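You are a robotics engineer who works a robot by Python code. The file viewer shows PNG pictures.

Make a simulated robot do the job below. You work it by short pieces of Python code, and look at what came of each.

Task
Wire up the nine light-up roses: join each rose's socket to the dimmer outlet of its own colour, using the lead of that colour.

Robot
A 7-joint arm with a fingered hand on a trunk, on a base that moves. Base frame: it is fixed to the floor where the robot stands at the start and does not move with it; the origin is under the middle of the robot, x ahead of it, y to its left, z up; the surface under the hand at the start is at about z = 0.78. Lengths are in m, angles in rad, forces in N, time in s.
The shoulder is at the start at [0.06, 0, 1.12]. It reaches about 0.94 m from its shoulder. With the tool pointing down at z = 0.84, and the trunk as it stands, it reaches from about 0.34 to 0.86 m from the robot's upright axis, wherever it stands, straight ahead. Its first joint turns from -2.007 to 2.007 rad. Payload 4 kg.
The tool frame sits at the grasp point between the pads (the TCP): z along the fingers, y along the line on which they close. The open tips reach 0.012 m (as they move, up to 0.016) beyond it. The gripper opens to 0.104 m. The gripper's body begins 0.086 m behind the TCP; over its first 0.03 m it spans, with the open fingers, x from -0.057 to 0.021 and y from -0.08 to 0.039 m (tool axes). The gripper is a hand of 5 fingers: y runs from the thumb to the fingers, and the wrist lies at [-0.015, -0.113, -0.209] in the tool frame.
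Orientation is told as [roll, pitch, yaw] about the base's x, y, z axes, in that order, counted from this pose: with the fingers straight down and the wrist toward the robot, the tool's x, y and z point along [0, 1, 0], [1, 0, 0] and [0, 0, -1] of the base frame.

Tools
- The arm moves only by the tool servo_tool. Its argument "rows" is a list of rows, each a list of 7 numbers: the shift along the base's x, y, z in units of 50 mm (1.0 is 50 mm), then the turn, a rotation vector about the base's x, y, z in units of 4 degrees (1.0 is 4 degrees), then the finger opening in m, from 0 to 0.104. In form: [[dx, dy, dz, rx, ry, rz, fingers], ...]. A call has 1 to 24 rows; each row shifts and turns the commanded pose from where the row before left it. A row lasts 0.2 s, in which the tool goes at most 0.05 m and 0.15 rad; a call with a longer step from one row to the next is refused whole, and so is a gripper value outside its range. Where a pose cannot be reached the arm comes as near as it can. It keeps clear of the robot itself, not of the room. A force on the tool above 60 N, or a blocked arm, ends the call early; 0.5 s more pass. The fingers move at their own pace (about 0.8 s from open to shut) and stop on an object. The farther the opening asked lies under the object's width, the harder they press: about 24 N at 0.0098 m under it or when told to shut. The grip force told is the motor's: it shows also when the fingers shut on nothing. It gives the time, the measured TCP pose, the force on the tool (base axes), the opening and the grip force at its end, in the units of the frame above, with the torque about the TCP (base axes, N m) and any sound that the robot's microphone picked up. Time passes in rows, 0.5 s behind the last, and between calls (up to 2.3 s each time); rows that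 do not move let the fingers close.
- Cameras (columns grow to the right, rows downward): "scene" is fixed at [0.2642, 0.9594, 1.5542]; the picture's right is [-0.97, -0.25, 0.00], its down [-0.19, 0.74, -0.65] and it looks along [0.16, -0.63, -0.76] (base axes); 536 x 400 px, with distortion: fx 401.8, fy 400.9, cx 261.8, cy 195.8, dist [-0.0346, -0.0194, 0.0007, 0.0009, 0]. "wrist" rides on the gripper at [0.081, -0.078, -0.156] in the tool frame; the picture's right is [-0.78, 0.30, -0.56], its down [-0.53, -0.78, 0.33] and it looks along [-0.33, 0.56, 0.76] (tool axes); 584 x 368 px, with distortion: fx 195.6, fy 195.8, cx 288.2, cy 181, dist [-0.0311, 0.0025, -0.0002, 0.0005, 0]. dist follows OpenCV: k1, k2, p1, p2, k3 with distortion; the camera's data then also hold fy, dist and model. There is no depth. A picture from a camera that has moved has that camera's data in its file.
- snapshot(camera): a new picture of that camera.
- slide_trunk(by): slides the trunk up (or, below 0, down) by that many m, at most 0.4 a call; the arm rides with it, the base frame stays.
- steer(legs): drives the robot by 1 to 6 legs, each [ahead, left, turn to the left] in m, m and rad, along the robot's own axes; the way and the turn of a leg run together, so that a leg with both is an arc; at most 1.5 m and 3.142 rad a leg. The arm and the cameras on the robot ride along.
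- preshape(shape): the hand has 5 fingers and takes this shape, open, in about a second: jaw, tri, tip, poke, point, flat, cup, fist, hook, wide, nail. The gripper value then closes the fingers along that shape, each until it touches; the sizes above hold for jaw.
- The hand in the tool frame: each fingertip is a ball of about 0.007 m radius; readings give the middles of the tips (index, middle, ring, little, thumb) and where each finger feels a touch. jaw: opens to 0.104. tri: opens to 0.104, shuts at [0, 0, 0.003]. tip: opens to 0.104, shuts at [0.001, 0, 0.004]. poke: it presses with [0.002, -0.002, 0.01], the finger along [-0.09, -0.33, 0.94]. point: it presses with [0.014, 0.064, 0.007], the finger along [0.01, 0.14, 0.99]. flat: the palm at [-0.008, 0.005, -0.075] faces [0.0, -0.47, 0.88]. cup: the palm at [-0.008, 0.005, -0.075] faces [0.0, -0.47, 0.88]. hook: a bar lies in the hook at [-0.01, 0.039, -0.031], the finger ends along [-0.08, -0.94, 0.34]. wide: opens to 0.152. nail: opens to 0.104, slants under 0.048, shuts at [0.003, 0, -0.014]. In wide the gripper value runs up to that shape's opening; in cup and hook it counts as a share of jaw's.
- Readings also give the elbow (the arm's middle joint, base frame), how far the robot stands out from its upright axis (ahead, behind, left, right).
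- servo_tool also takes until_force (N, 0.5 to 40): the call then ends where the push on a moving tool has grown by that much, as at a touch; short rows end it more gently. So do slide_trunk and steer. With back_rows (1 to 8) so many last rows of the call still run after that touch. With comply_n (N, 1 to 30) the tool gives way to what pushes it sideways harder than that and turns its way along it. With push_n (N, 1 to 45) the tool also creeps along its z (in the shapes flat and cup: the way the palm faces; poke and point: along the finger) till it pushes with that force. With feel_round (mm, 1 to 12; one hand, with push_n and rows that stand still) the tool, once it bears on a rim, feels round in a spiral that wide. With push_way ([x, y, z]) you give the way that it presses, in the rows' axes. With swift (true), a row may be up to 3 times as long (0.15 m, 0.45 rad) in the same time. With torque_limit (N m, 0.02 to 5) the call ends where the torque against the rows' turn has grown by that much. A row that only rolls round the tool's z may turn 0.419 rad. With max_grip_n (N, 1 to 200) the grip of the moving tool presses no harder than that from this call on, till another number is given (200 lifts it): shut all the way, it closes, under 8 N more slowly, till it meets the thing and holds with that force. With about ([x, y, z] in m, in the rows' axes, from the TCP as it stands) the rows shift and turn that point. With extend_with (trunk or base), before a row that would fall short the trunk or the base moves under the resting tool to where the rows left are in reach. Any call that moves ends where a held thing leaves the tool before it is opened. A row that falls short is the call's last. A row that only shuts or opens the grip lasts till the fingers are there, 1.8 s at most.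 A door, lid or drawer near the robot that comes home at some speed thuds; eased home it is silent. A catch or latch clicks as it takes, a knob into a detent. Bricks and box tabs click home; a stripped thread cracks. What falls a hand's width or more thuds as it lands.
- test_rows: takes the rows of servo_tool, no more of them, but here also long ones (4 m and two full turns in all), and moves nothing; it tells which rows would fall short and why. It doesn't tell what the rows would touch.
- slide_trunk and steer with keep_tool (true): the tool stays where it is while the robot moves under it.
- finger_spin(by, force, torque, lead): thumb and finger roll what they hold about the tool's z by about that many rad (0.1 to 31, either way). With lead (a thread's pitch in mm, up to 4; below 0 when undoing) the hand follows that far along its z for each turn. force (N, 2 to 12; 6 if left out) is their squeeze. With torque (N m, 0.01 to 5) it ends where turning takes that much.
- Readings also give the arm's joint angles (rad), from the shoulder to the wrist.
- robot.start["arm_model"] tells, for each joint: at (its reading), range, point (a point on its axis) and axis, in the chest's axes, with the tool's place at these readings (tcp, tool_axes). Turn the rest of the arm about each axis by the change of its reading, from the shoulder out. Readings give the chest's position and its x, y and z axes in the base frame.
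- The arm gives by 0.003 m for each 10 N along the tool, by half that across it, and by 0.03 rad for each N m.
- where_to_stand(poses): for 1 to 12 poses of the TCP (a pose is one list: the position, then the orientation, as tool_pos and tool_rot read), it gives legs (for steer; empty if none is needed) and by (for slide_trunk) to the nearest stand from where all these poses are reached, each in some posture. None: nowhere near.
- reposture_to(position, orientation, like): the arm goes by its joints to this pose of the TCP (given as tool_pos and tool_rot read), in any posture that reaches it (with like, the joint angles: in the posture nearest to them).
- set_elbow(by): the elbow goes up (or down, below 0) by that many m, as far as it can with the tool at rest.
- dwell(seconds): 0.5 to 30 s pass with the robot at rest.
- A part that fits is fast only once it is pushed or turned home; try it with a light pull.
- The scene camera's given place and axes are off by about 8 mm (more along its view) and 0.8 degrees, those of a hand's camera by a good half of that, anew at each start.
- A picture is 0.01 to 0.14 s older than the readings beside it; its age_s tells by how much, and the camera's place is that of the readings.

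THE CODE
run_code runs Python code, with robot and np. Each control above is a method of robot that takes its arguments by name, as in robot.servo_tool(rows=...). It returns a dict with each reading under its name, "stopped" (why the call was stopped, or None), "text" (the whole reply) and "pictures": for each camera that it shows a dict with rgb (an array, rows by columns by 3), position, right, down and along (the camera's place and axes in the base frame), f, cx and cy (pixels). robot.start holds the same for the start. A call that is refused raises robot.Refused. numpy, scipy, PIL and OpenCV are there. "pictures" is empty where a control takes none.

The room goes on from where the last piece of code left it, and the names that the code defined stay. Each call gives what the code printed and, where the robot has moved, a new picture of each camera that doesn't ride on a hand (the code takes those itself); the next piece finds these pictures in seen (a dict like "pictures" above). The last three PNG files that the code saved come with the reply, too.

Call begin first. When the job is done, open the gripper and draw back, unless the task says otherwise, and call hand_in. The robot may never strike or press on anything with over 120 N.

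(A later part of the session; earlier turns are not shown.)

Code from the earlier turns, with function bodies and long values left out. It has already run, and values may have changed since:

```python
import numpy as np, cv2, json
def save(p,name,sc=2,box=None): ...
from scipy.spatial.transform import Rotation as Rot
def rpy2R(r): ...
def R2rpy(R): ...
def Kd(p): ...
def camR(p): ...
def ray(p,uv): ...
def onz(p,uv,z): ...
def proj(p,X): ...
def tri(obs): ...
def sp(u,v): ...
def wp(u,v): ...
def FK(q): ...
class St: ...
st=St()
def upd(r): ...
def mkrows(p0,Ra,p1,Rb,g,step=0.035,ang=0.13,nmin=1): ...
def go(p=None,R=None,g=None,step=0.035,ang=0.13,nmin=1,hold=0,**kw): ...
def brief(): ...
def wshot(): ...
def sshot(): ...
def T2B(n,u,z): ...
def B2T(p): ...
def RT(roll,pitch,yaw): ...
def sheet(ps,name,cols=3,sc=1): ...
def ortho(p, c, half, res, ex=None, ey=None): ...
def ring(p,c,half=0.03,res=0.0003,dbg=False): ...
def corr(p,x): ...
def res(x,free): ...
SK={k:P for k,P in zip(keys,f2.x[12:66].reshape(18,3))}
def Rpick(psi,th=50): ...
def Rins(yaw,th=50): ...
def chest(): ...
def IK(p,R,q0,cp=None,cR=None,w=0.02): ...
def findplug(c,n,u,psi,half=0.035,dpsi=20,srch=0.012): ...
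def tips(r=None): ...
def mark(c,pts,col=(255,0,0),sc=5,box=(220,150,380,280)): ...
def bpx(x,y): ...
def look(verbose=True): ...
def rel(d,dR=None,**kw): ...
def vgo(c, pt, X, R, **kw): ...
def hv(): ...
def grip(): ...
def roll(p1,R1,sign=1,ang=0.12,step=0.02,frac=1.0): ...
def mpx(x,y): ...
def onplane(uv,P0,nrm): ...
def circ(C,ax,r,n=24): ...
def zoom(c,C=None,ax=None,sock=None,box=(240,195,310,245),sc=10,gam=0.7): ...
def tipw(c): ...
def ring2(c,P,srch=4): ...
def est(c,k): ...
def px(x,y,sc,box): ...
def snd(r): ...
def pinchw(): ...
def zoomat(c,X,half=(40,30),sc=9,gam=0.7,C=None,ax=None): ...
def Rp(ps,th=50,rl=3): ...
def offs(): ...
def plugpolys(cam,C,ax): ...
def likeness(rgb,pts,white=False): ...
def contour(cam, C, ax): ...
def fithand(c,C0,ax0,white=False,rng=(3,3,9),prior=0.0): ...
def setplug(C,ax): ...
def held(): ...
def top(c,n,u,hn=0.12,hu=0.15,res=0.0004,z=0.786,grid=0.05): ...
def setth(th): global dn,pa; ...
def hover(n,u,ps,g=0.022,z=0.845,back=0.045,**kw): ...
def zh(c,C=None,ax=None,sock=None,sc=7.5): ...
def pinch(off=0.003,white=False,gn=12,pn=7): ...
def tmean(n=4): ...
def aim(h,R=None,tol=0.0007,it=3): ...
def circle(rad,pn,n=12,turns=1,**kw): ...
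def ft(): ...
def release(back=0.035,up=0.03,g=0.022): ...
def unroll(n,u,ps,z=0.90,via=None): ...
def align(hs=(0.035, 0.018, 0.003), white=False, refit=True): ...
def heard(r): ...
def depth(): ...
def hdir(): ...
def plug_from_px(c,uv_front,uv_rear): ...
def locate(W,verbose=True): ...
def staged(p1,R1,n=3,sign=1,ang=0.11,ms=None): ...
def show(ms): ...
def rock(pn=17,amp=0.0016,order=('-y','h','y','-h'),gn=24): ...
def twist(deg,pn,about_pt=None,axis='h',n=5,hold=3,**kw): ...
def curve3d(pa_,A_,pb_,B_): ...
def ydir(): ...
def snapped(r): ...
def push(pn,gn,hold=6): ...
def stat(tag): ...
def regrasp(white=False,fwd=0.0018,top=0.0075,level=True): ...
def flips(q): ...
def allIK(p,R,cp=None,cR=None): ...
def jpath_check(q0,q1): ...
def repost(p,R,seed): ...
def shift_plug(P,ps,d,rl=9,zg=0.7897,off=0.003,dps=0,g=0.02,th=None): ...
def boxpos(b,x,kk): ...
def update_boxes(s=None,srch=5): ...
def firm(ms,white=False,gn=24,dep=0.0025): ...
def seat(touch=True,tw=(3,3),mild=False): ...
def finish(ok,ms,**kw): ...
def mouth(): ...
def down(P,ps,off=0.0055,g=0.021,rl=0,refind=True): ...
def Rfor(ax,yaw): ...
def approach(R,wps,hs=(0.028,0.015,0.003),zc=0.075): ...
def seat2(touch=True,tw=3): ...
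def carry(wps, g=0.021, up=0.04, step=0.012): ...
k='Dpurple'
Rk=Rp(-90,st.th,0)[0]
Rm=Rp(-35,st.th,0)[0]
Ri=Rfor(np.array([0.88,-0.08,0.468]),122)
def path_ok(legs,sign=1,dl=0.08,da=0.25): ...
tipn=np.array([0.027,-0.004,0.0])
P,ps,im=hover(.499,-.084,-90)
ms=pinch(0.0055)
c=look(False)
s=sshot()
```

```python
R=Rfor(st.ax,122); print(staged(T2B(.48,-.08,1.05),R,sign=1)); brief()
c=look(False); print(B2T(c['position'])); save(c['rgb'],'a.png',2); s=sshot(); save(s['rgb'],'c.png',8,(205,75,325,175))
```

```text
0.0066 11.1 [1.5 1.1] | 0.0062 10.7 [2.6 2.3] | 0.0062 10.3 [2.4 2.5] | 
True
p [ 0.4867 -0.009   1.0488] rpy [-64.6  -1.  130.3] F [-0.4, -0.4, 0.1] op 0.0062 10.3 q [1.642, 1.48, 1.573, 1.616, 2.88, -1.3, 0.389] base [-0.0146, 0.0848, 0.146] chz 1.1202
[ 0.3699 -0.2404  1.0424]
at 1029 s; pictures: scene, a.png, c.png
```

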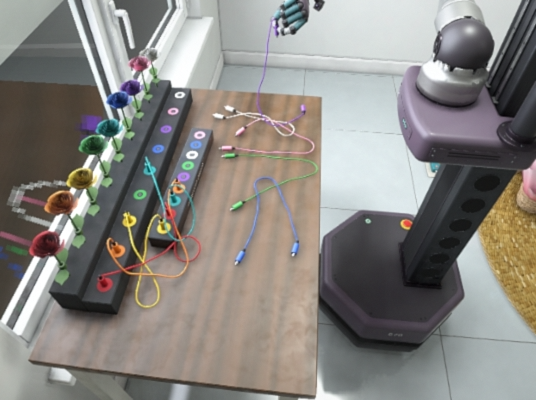

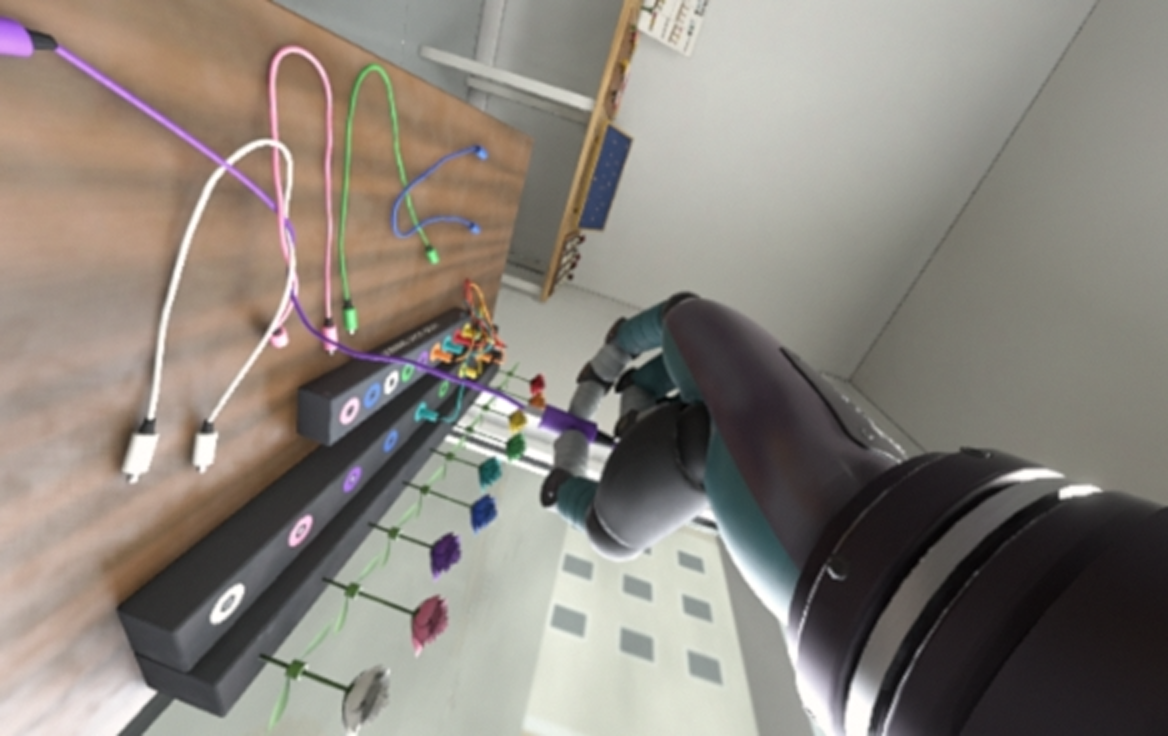

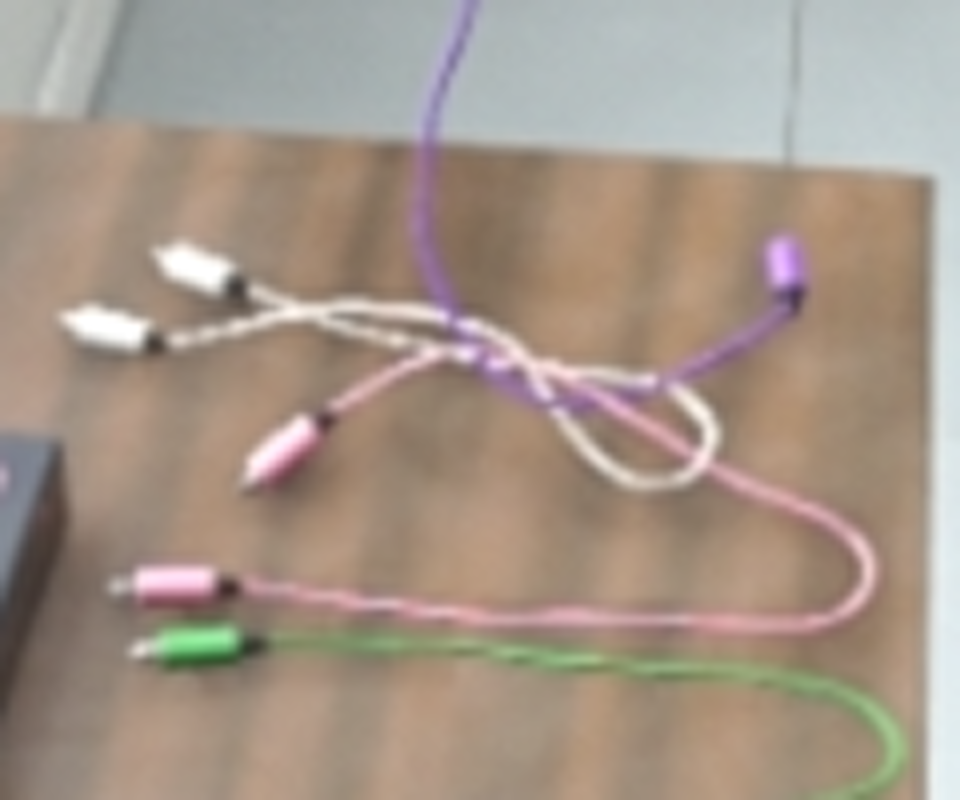

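```python
a=np.mean([wshot()['rgb'].astype(float) for i in range(4)],0).astype(np.uint8); save(a,'a.png',8,(80,55,190,190))
b=np.mean([sshot()['rgb'].astype(float) for i in range(4)],0).astype(np.uint8); save(b,'b.png',14,(230,100,305,145))
```

```text
at 1032 s; pictures: a.png, b.png
```

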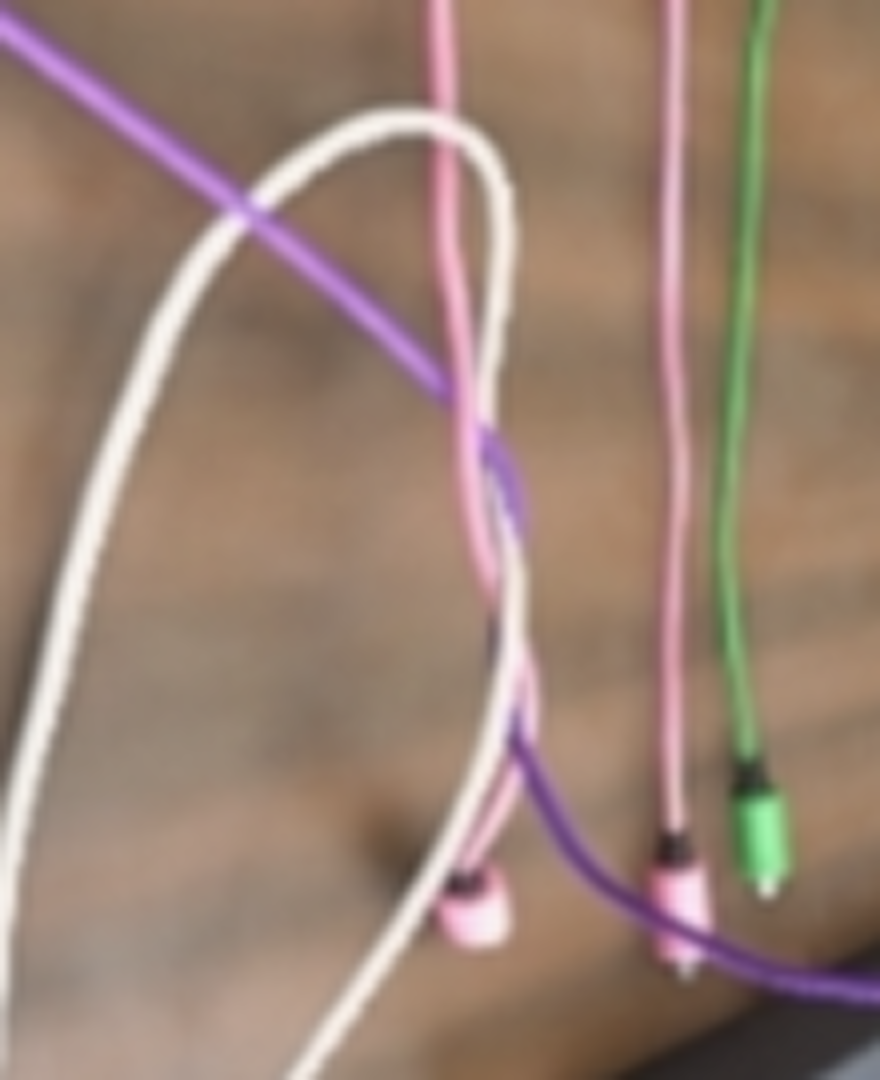

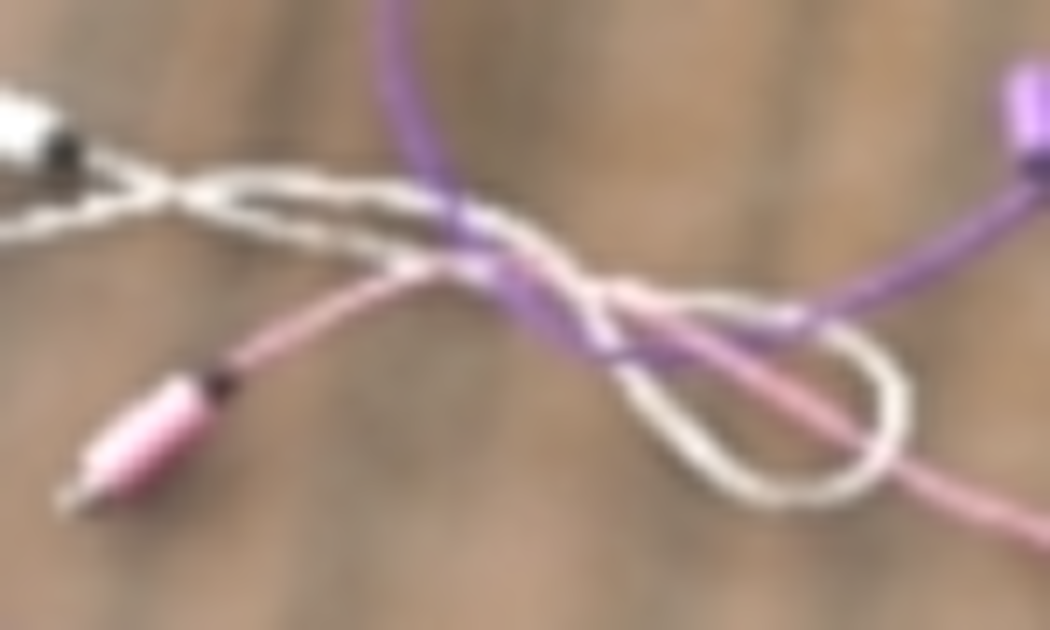

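```python
Ra=Rp(-25,st.th,0)[0]; Rb=Rp(-40,st.th,0)[0]
ok=path_ok([(T2B(.55,-.02,1.02),Ra),(T2B(.66,.02,.93),Ra),(T2B(.685,-.03,.86),Ra),(T2B(.665,-.125,.78),Rb)],-1)
if ok:
    print(staged(T2B(.55,-.02,1.02),Ra,sign=-1)); brief()
    go(T2B(.655,.02,.925)-Ra@st.G,Ra,step=0.012,hold=1); brief()
    s=sshot(); save(s['rgb'],'c.png',8,(185,75,325,175)); c=look(False); save(c['rgb'],'a.png',2)
```

```text
[10, 12, 14, 16] every row is in reach
0.0056 10.7 [2.3 2.5] | 0.0055 10.9 [1.6 2.2] | 0.0055 11.0 [2.5 1.8] | 
True
p [0.5478 0.0609 1.0195] rpy [  28.1    0.1 -106.7] F [0.7, 0.2, -0.5] op 0.0055 11.0 q [0.728, 0.909, 1.227, 1.766, 1.607, -1.707, -0.098] base [-0.0146, 0.0848, 0.146] chz 1.1162
p [0.6481 0.1108 0.9117] rpy [  27.9   -0.1 -106.6] F [0.2, 1.3, 0.5] op 0.0055 10.4 q [0.403, 1.225, 1.004, 1.339, 1.452, -1.642, -0.129] base [-0.0146, 0.0848, 0.146] chz 1.1162
at 1045 s; pictures: scene, c.png, a.png
```

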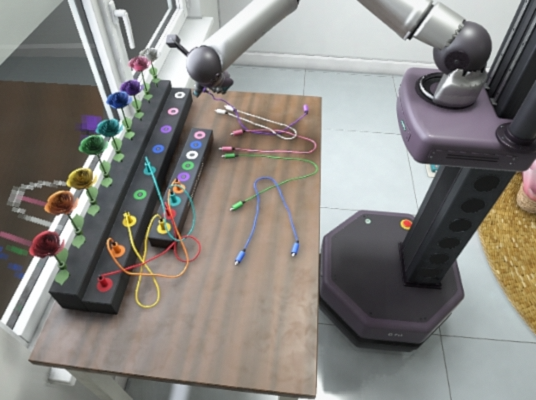

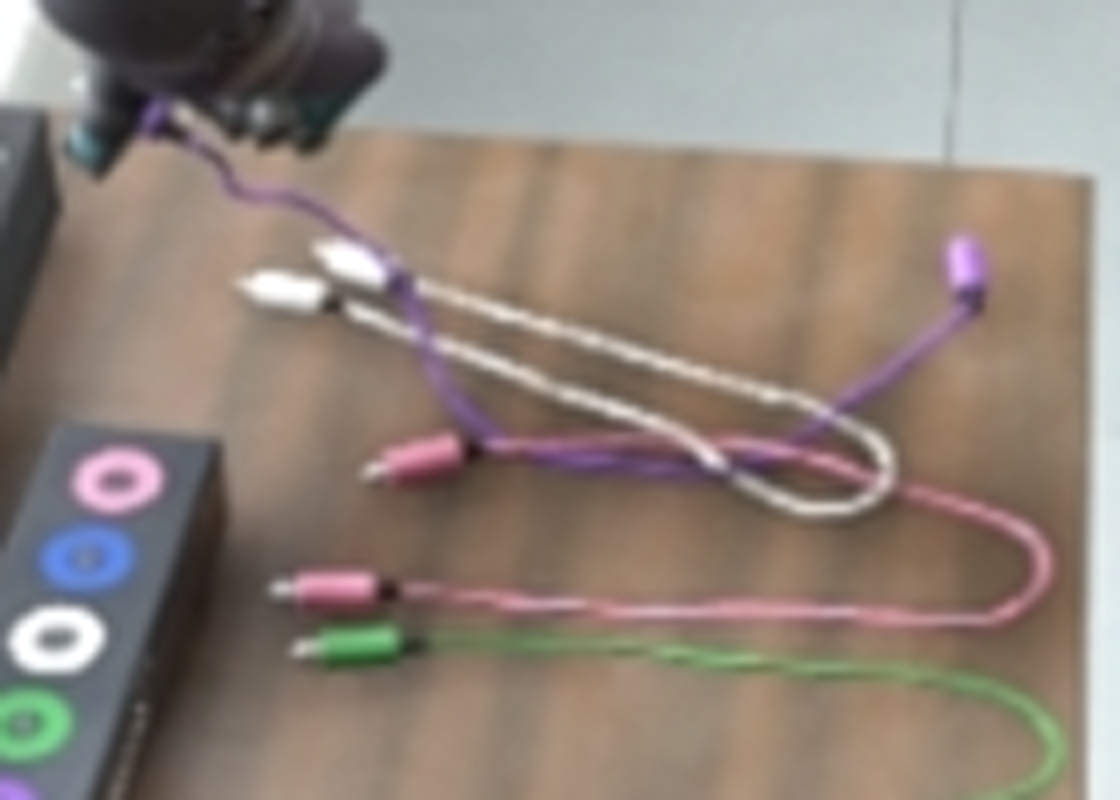

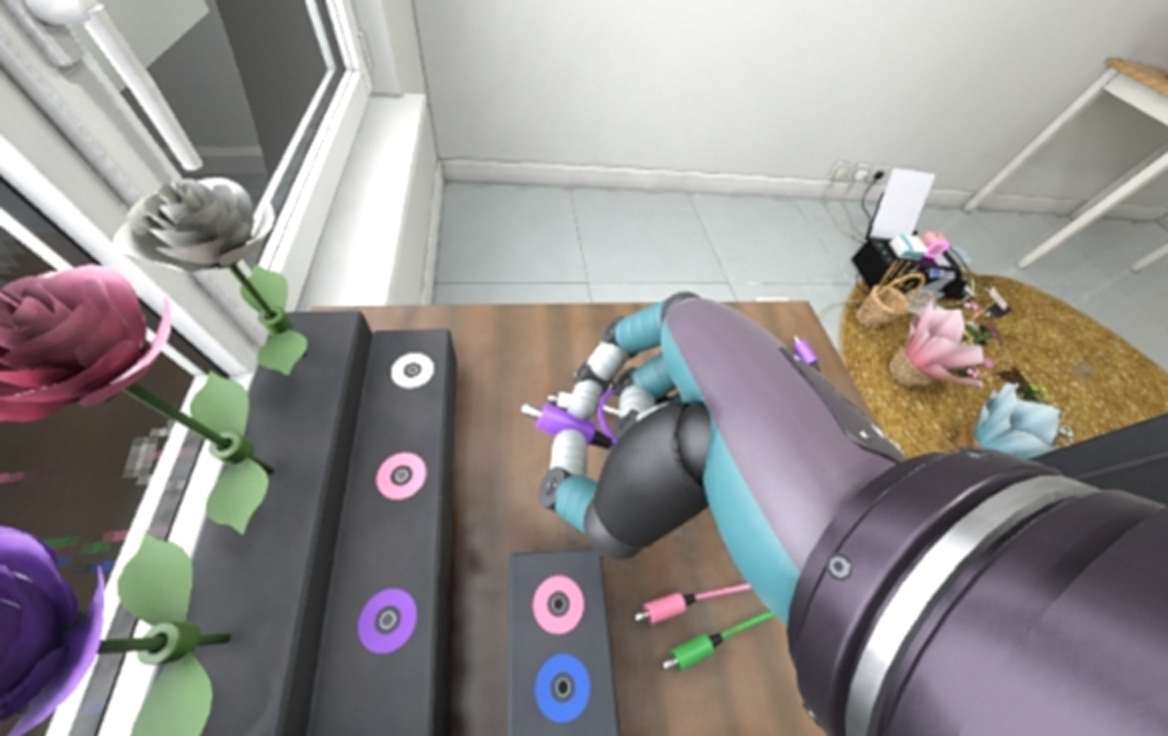

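```python
s=sshot(); save(top(s,.54,0.0,.21,.19,0.0005),'a.png',1)
```

```text
at 1045 s; pictures: a.png
```

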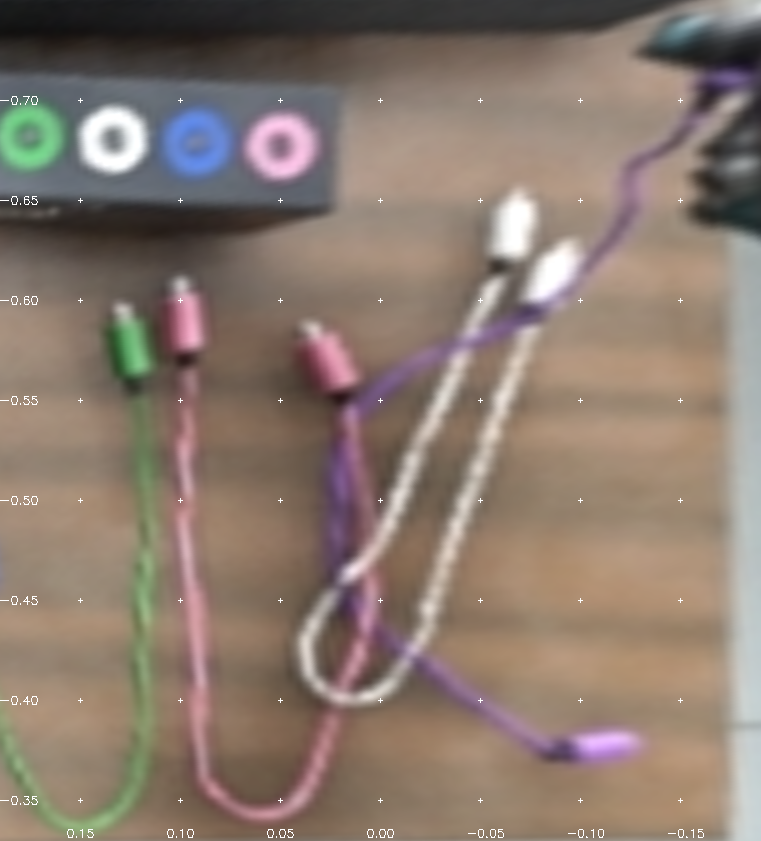

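```python
print(carry([(.675,.035,.875,-20),(.683,.01,.835,-17),(.683,-.012,.812,-15)],up=0.06)); brief()
R=Rp(0,st.th,0)[0]; go(T2B(.60,.0,.90)-R@st.G,R); go(T2B(.44,.0,.92)-R@st.G,R,hold=1); c=look(False); save(top(c,.55,0.0,.19,.17,0.0004),'a.png',1)
```

```text
STOPPED: stopped in row 8: the force on the tool changed by as much as was asked; the commanded pose now lies on the row's line, as far along as the tool got
set z 0.7901
True
p [0.6811 0.0871 0.8353] rpy [ 27.8   0.1 -96.9] F [-0.1, -0.2, -0.8] op 0.0214 0.0 q [0.426, 1.339, 0.899, 1.297, 1.306, -1.419, -0.213] base [-0.0146, 0.0848, 0.146] chz 1.1171
at 1058 s; pictures: scene, a.png
```

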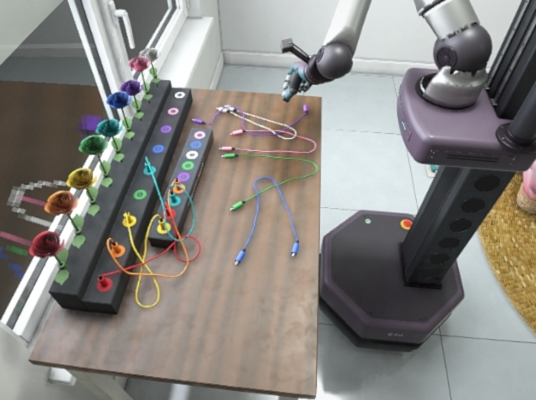

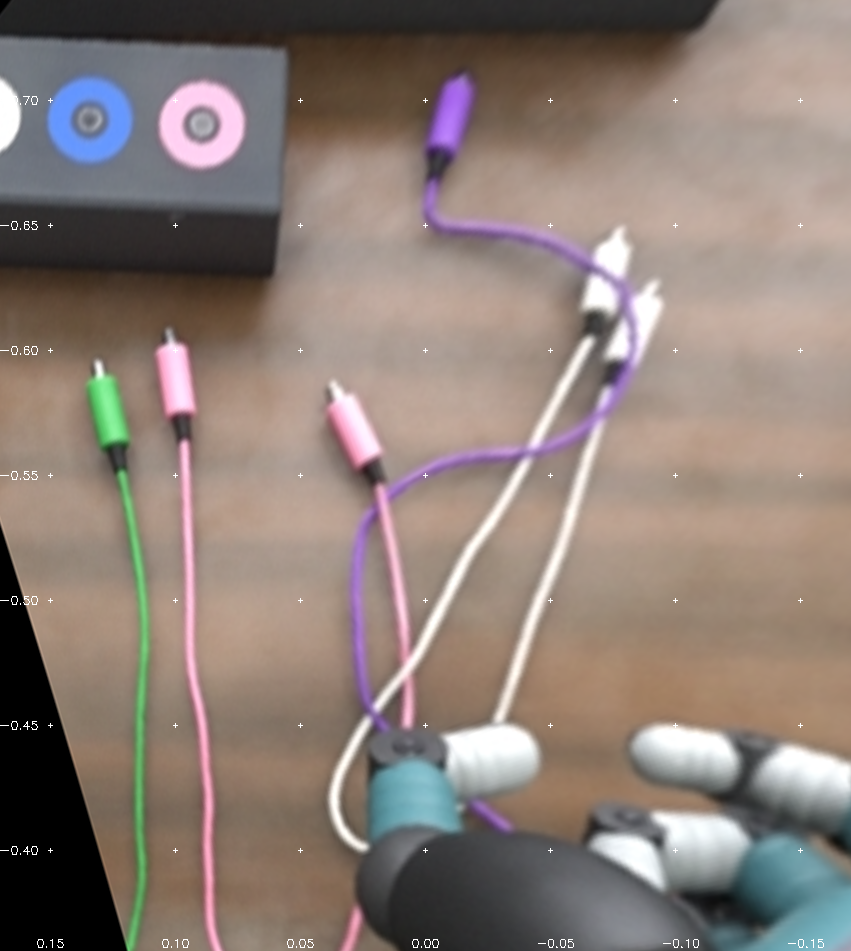

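```python
R=Rp(0,st.th,0)[0]; go(T2B(.385,.0,.85)-R@st.G,R,hold=1); c=look(False); c['rgb']=np.mean([wshot()['rgb'].astype(float) for i in range(3)],0).astype(np.uint8); save(top(c,.47,0.0,.09,.09,0.0002),'a.png',1)
```

```text
at 1059 s; pictures: scene, a.png
```

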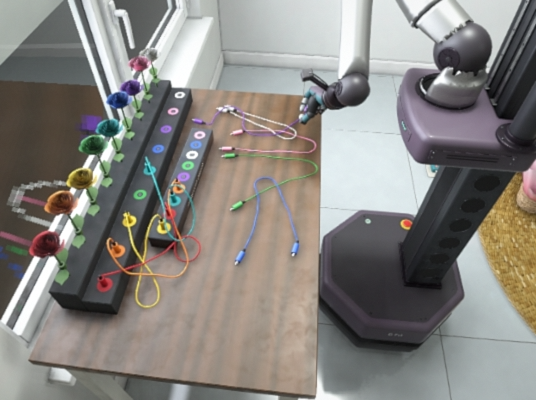

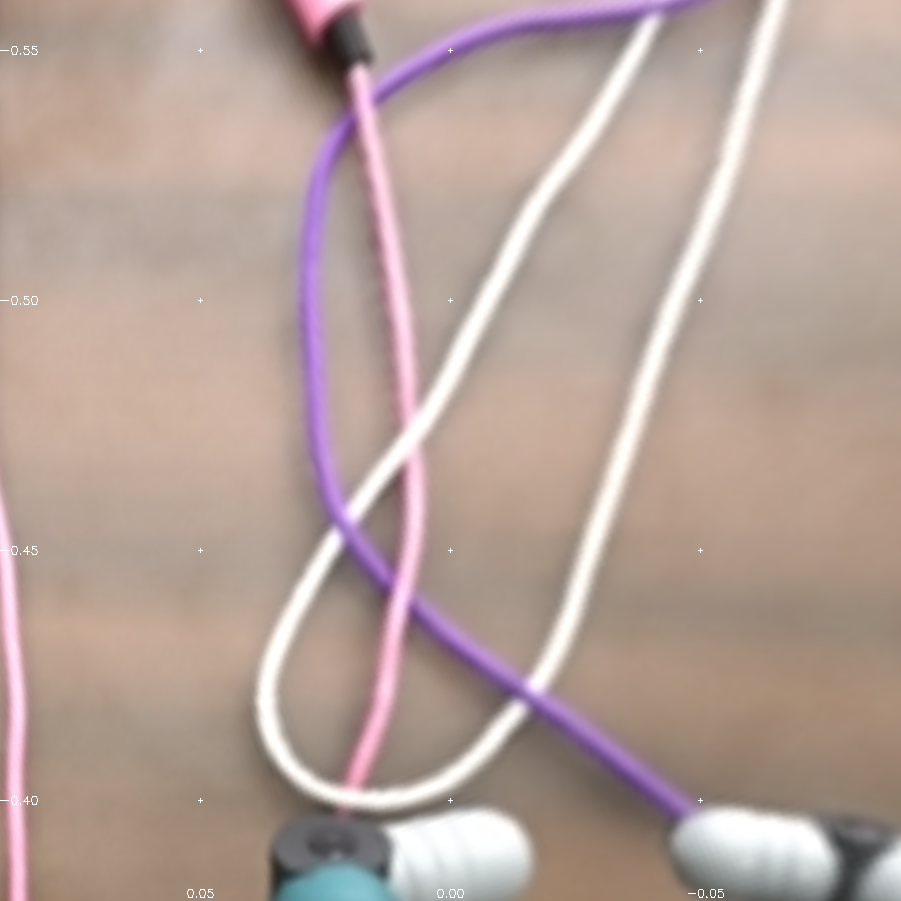

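```python
P,ps,im=hover(.567,.028,22); down(P,ps,off=0.001); ms=pinch(0.001); sheet(ms,'a.png',4,0.75)
if held(): print(carry([(.562,.015,.815,8),(.555,-.03,.82,-20),(.535,-.065,.818,-45),(.508,-.083,.812,-65)]))
R=Rp(-20,st.th,0)[0]; go(T2B(.42,.0,.90)-R@st.G,R,hold=1); c=look(False); save(top(c,.55,0.0,.19,.17,0.0004),'b.png',1)
```

```text
plug [0.5675 0.0287 0.786 ] 27.0 2811
refind [-0.3 -0.5  0. ] 0.0 2727
STOPPED: stopped in row 6: the force on the tool changed by as much as was asked; the commanded pose now lies on the row's line, as far along as the tool got
down [-2.1 -0.1  2.9] None
op 0.0066 ff 11.5 tips [0.0041, 0.0098, -0.015] [0.0025, -0.0135, -0.0155] touch [[0.0024, 0.0065, -0.0107], None, None, None, [0.0034, -0.0076, -0.0141]] F [0.05, -0.59, 5.55] t 1069.5
z 0.788
fit [ 0.4  -0.37 -0.97] 0.51 C [  3.3  -1.4 -12.1] ax [ 0.883 -0.017  0.469]
op 0.0058 ff 5.1 tips [0.0028, 0.0086, -0.0133] [0.0031, -0.0132, -0.0147] touch [[0.0031, 0.0045, -0.0135], None, None, None, [0.0021, -0.0069, -0.0133]] F [-0.4, -1.1, 0.1] t 1070.9
[-0.3  1.7]
fit [ 0.63 -0.52  1.14] 0.53 C [  3.8  -1.9 -11.8] ax [0.883 0.003 0.469]
STOPPED: stopped in row 9: the force on the tool changed by as much as was asked; the commanded pose now lies on the row's line, as far along as the tool got
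set z 0.7902
True
at 1086 s; pictures: scene, a.png, b.png
```

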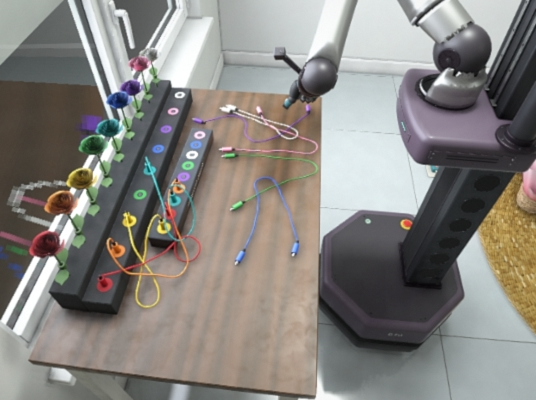

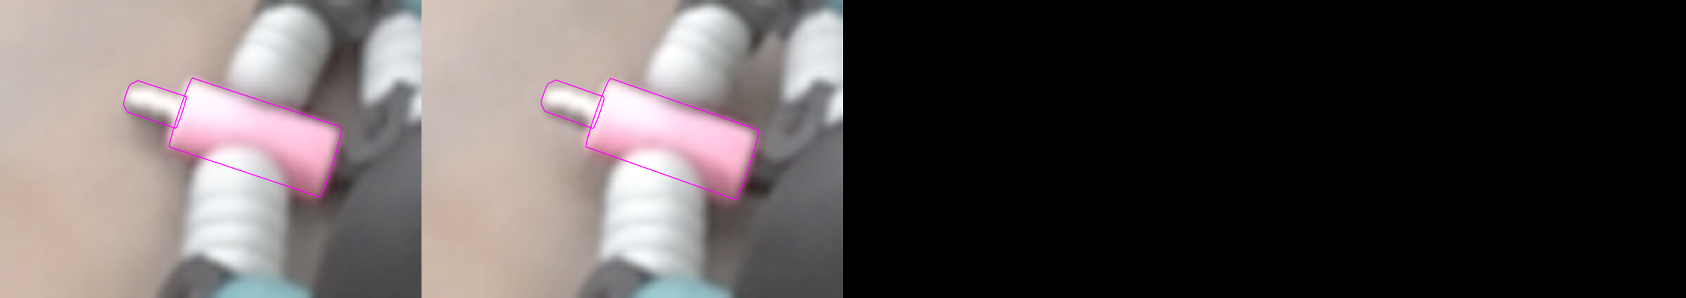

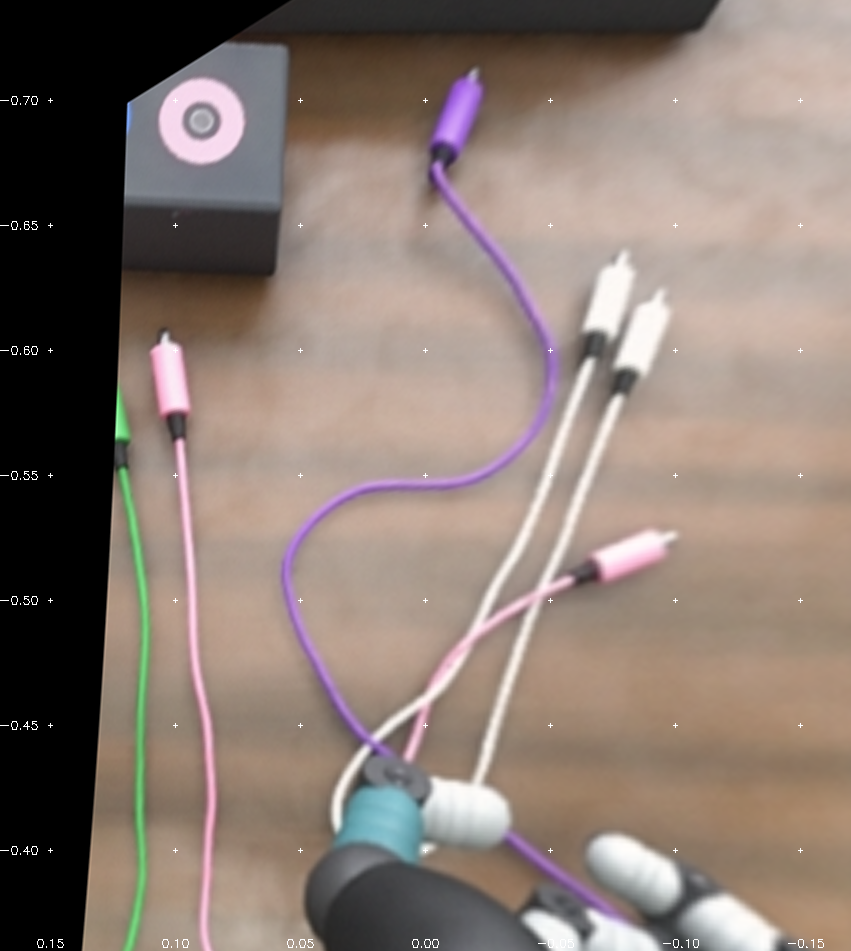

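```python
go(T2B(.60,.0,.90),step=0.03)
P,ps,im=hover(.692,-.014,-22); down(P,ps); ms=pinch(0.0055); firm(ms); sheet(ms,'a.png',4,0.75)
R=Rfor(st.ax,122)
ok=held() and path_ok([(T2B(.60,.02,.92),st.R),(T2B(.52,.04,1.0),R),(T2B(.44,.06,1.33),R),(T2B(.56,.56,1.33),R),(T2B(.58,.40,1.1),R),(T2B(.65,.24,.92),R),(SK[k]-R@st.tip,R)],1)
if ok:
    go(T2B(.60,.02,.92),step=0.015); print(staged(T2B(.52,.04,1.0),R,sign=1)); go(T2B(.46,.07,1.12),step=0.01,hold=1); brief()
    s=sshot(); save(s['rgb'],'c.png',8,(205,75,325,175)); save(wshot()['rgb'],'b.png',3,(0,0,330,300))
```

```text
plug [ 0.6915 -0.0118  0.786 ] -22.0 2664
refind [ 1.5 -1.5  0. ] 2.0 2991
STOPPED: stopped in row 6: the force on the tool changed by as much as was asked; the commanded pose now lies on the row's line, as far along as the tool got
down [-6.5  2.2  3. ] [None, None, None, None, [-0.003, -0.0209, -0.007]]
op 0.0061 ff 12.0 tips [0.0048, 0.0094, -0.014] [0.0024, -0.013, -0.0163] touch [[0.005, 0.0049, -0.0126], None, None, None, [0.0044, -0.0088, -0.0122]] F [-1.25, -0.63, 5.64] t 1098.2
z 0.7873
fit [ 1.67 -1.29 -2.01] 0.69 C [  8.7  -2.3 -10. ] ax [ 0.882 -0.035  0.469]
op 0.0056 ff 6.1 tips [0.0041, 0.0092, -0.0126] [0.0023, -0.013, -0.0147] touch [[0.0031, 0.0046, -0.0124], None, None, None, [0.002, -0.0073, -0.0135]] F [-0.1, -0.2, -1.1] t 1099.6
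[0.6 1.2]
fit [-0.78 -1.02 -1.26] 0.68 C [  8.   -3.3 -10.4] ax [ 0.882 -0.057  0.469]
op 0.0051 ff 11.7 tips [0.005, 0.0092, -0.0124] [0.0023, -0.013, -0.0147] touch [[0.0039, 0.004, -0.0106], None, None, None, [0.0036, -0.008, -0.0128]] F [0.03, 0.11, -0.16] t 1100.9
fit [ 0.52  0.51 -1.64] 0.7 C [ 7.9 -2.8 -9.1] ax [ 0.88  -0.086  0.468]
[2.1 1.1]
[2, 9, 12, 17, 20, 23, 24] every row is in reach
0.0053 10.5 [1.2 2.2] | 0.0049 10.8 [3.5 3.4] | 0.0049 10.8 [3.  3.1] | 
True
p [0.4448 0.1341 1.1201] rpy [-64.5  -5.2 130.3] F [-1.1, 1.0, -0.3] op 0.0049 10.6 q [1.532, 1.698, 1.951, 1.972, 2.555, -1.084, 1.016] base [-0.0146, 0.0848, 0.146] chz 1.1211
at 1114 s; pictures: scene, a.png, c.png, b.png
```

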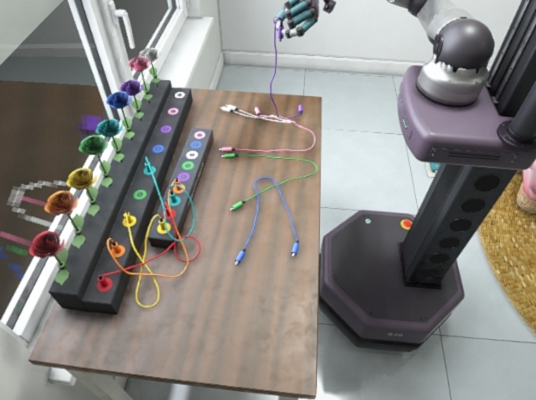

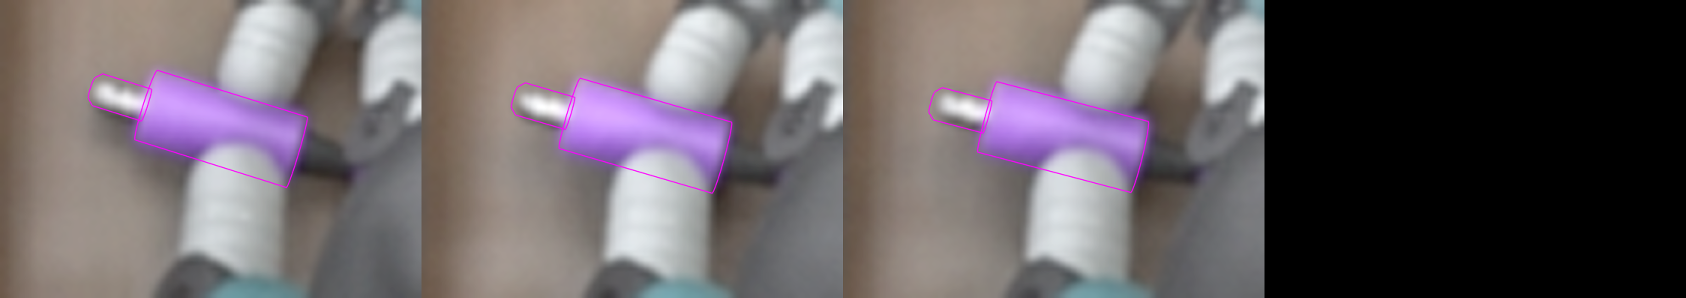

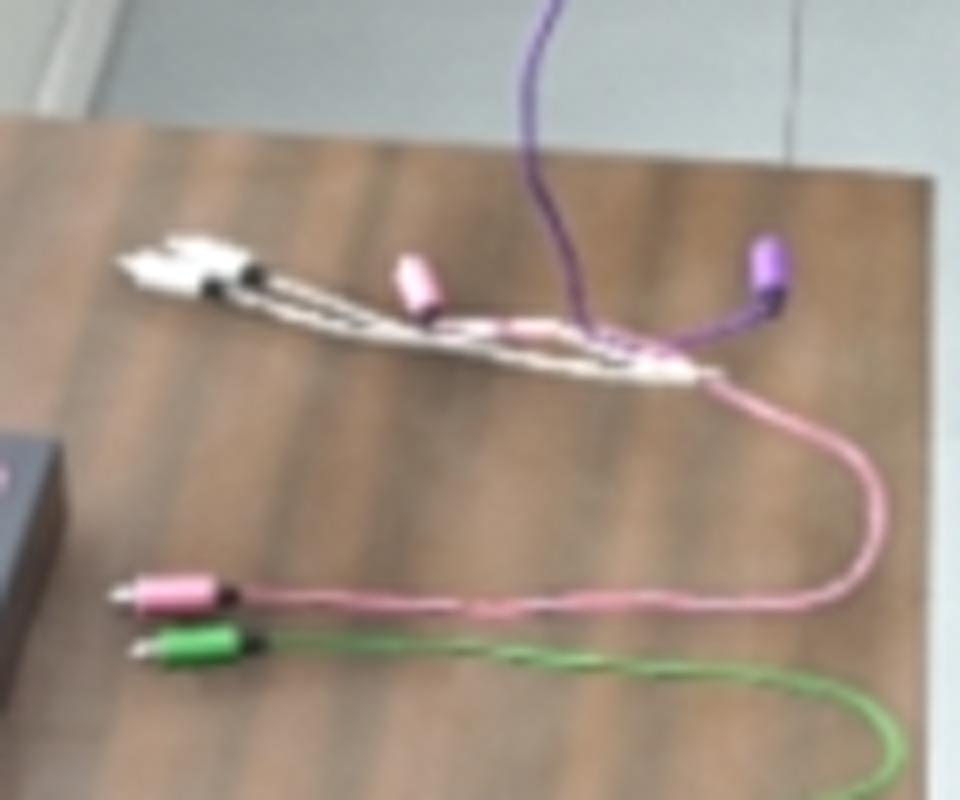

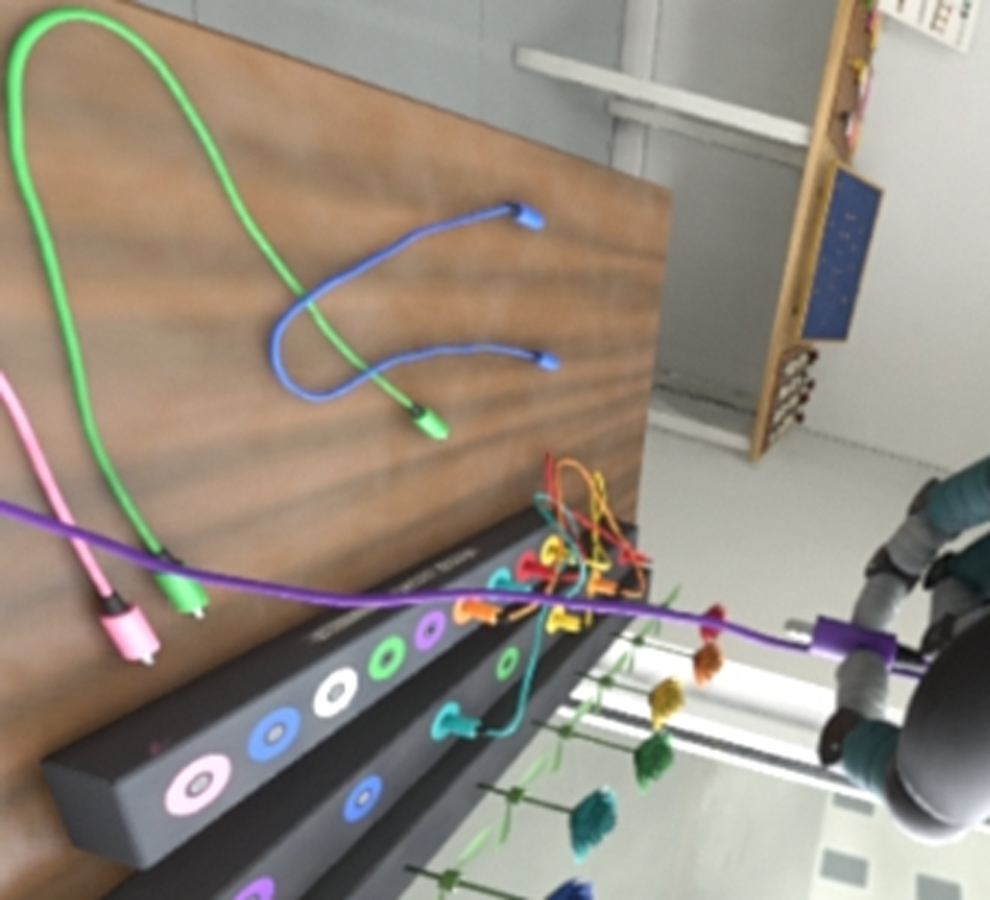

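```python
ims=[]
for w_ in [(.46,.10,1.15),(.46,.12,1.18),(.46,.13,1.21)]:
    r=go(T2B(*w_),step=0.006,hold=2); print(held(),ft(),heard(r)); s=sshot(); ims.append(cv2.resize(s['rgb'][70:165,205:325],None,fx=5,fy=5,interpolation=cv2.INTER_CUBIC))
sheet(ims,'a.png',3,1)
```

```text
True F(nuz) [-0.1  0.2 -0.4] T [-0.02 -0.02 -0.03] []
True F(nuz) [-0.4 -0.2 -0.3] T [-0.02  0.   -0.03] []
True F(nuz) [ 0.   0.2 -0.5] T [-0.02  0.    0.01] []
at 1123 s; pictures: scene, a.png
```

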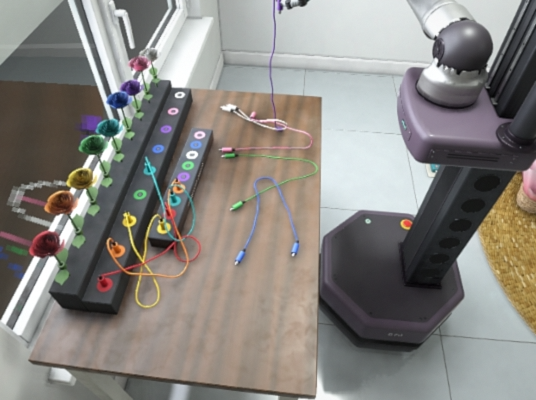

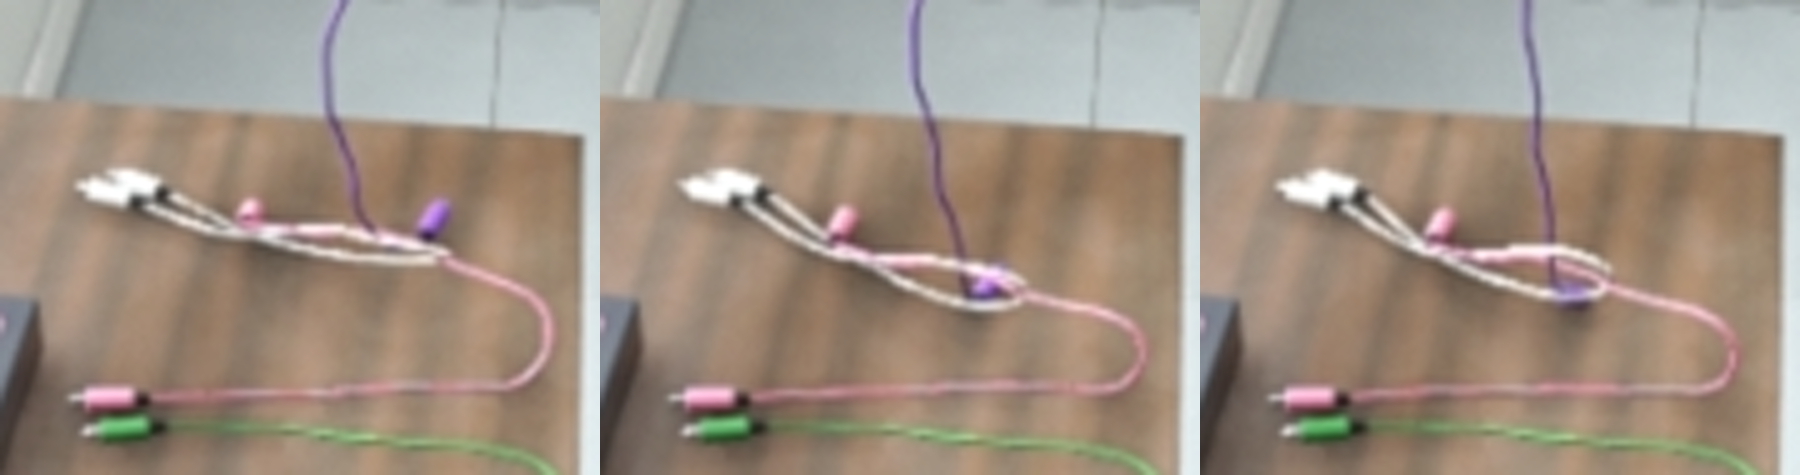

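```python
ims=[]
for w_ in [(.45,.11,1.24),(.45,.10,1.27),(.45,.10,1.30)]:
    r=go(T2B(*w_),step=0.006,hold=2); print(held(),ft(),heard(r)); s=sshot(); ims.append(cv2.resize(s['rgb'][70:165,205:325],None,fx=5,fy=5,interpolation=cv2.INTER_CUBIC))
sheet(ims,'a.png',3,1)
```

```text
True F(nuz) [ 0.1  0.1 -0.2] T [ 0.01 -0.01  0.  ] []
True F(nuz) [ 0.2 -0.3 -0.4] T [ 0.03  0.03 -0.01] []
True F(nuz) [-0.   0.4 -0.2] T [-0.03  0.01  0.01] []
at 1129 s; pictures: scene, a.png
```

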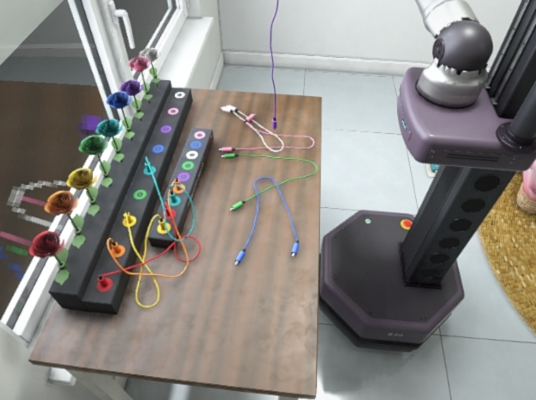

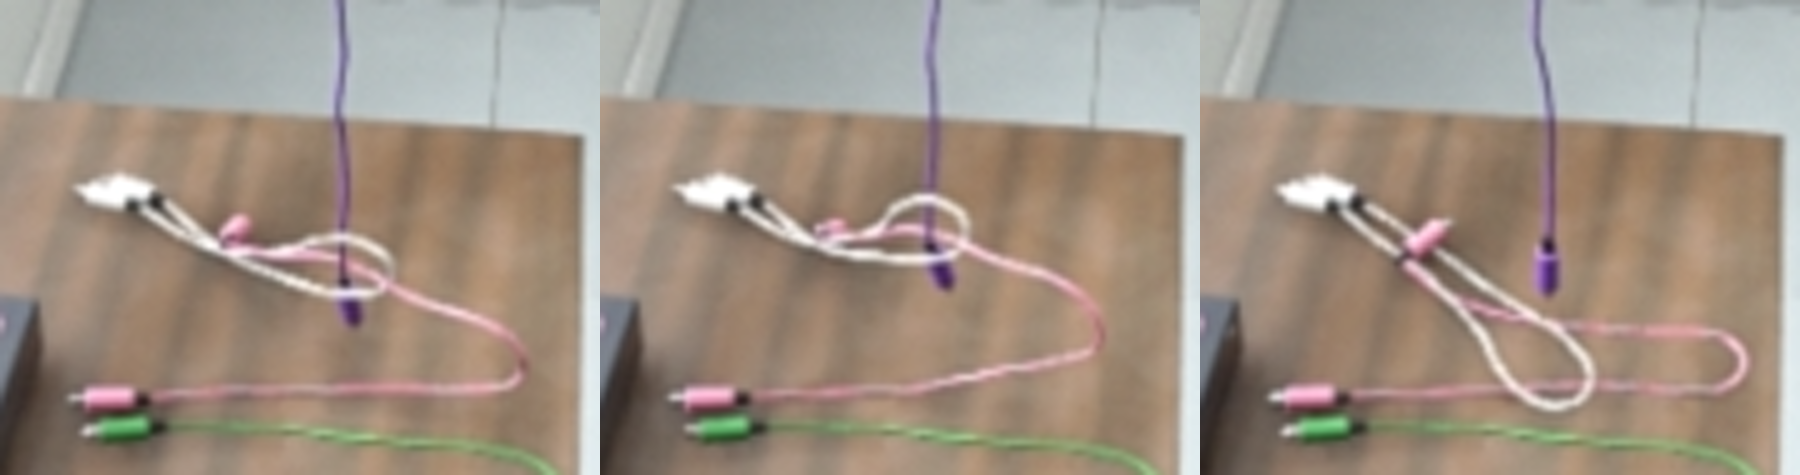

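```python
wp=[(.50,.35,1.33),(.555,.63,1.32),(.555,.62,1.22),(.575,.52,1.13),(.60,.40,1.04),(.63,.28,.96)]
ok=path_ok([(T2B(*w_),R) for w_ in wp]+[(SK[k]-R@st.tip,R)],1)
if ok:
    ims=[]
    for i,w_ in enumerate(wp):
        r=go(T2B(*w_),step=0.012 if i!=2 else 0.007,hold=6 if i==1 else 1); print(held(),ft(),heard(r))
        if not held(): break
        if i in(2,3,5): s=sshot(); ims.append(cv2.resize(s['rgb'][130:380,100:330],None,fx=2.5,fy=2.5,interpolation=cv2.INTER_CUBIC))
    sheet(ims,'a.png',3,1); brief(); save(zh(wshot(),st.C,st.ax),'b.png',1)
```

```text
[4, 8, 10, 12, 14, 16, 18] would fall short: row 18 (row 18: the arm would meet the robot's body; short by 0.031 m and 0.0 rad; another posture of the arm reaches the last pose; with extend_with the robot looks for a place from which the rows are in reach)
at 1131 s; pictures: scene
```

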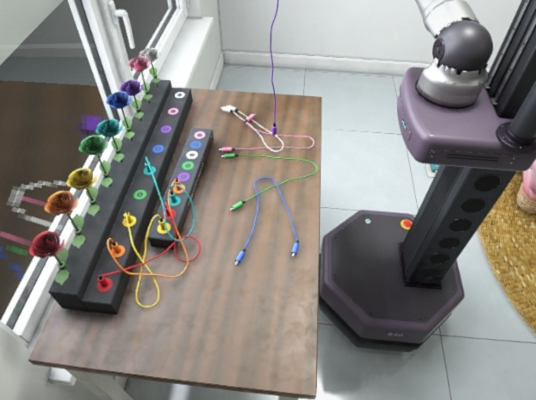

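```python
print([kk for kk in st.r.keys()]); brief()
r=go(T2B(.50,.30,1.33),step=0.012,hold=1); print(B2T(st.r['elbow']))
r=upd(robot.set_elbow(by=0.25)); brief(); print(B2T(st.r['elbow']),held())
ok=path_ok([(T2B(*w_),R) for w_ in wp]+[(SK[k]-R@st.tip,R)],1)
```

```text
['stopped', 'text', 'time', 'tool_pos', 'tool_rot', 'wrist_force', 'mean force', 'torque', 'opening', 'finger_force', 'shape', 'fingertips', 'touch', 'joint angles', 'elbow', "joints allow a turn about the tool's z of", 'trunk travel left (down, up)', 'robot x, y, heading', 'stands out', 'chest position', 'chest axes', 'pictures']
p [0.4319 0.1633 1.2989] rpy [-64.6  -5.2 130.3] F [-0.09, 0.41, -0.22] op 0.0048 11.0 q [1.375, 1.386, 2.292, 1.756, 2.693, -1.145, 1.326] base [-0.0146, 0.0848, 0.146] chz 1.1171
[ 0.2406 -0.1719  1.2752]
p [0.4525 0.3673 1.3293] rpy [-64.5  -5.2 130.2] F [0.2, 0.4, -0.7] op 0.0047 11.2 q [1.042, 0.984, 2.056, 1.7, 2.791, -0.703, 1.386] base [-0.0146, 0.0848, 0.146] chz 1.1191
[ 0.2094 -0.1705  1.3136] True
[1, 5, 7, 9, 11, 13, 15] would fall short: row 15 (row 15: the arm would meet the robot's body; short by 0.01 m and 0.0 rad; another posture of the arm reaches the last pose; with extend_with the robot looks for a place from which the rows are in reach)
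at 1137 s; pictures: scene
```

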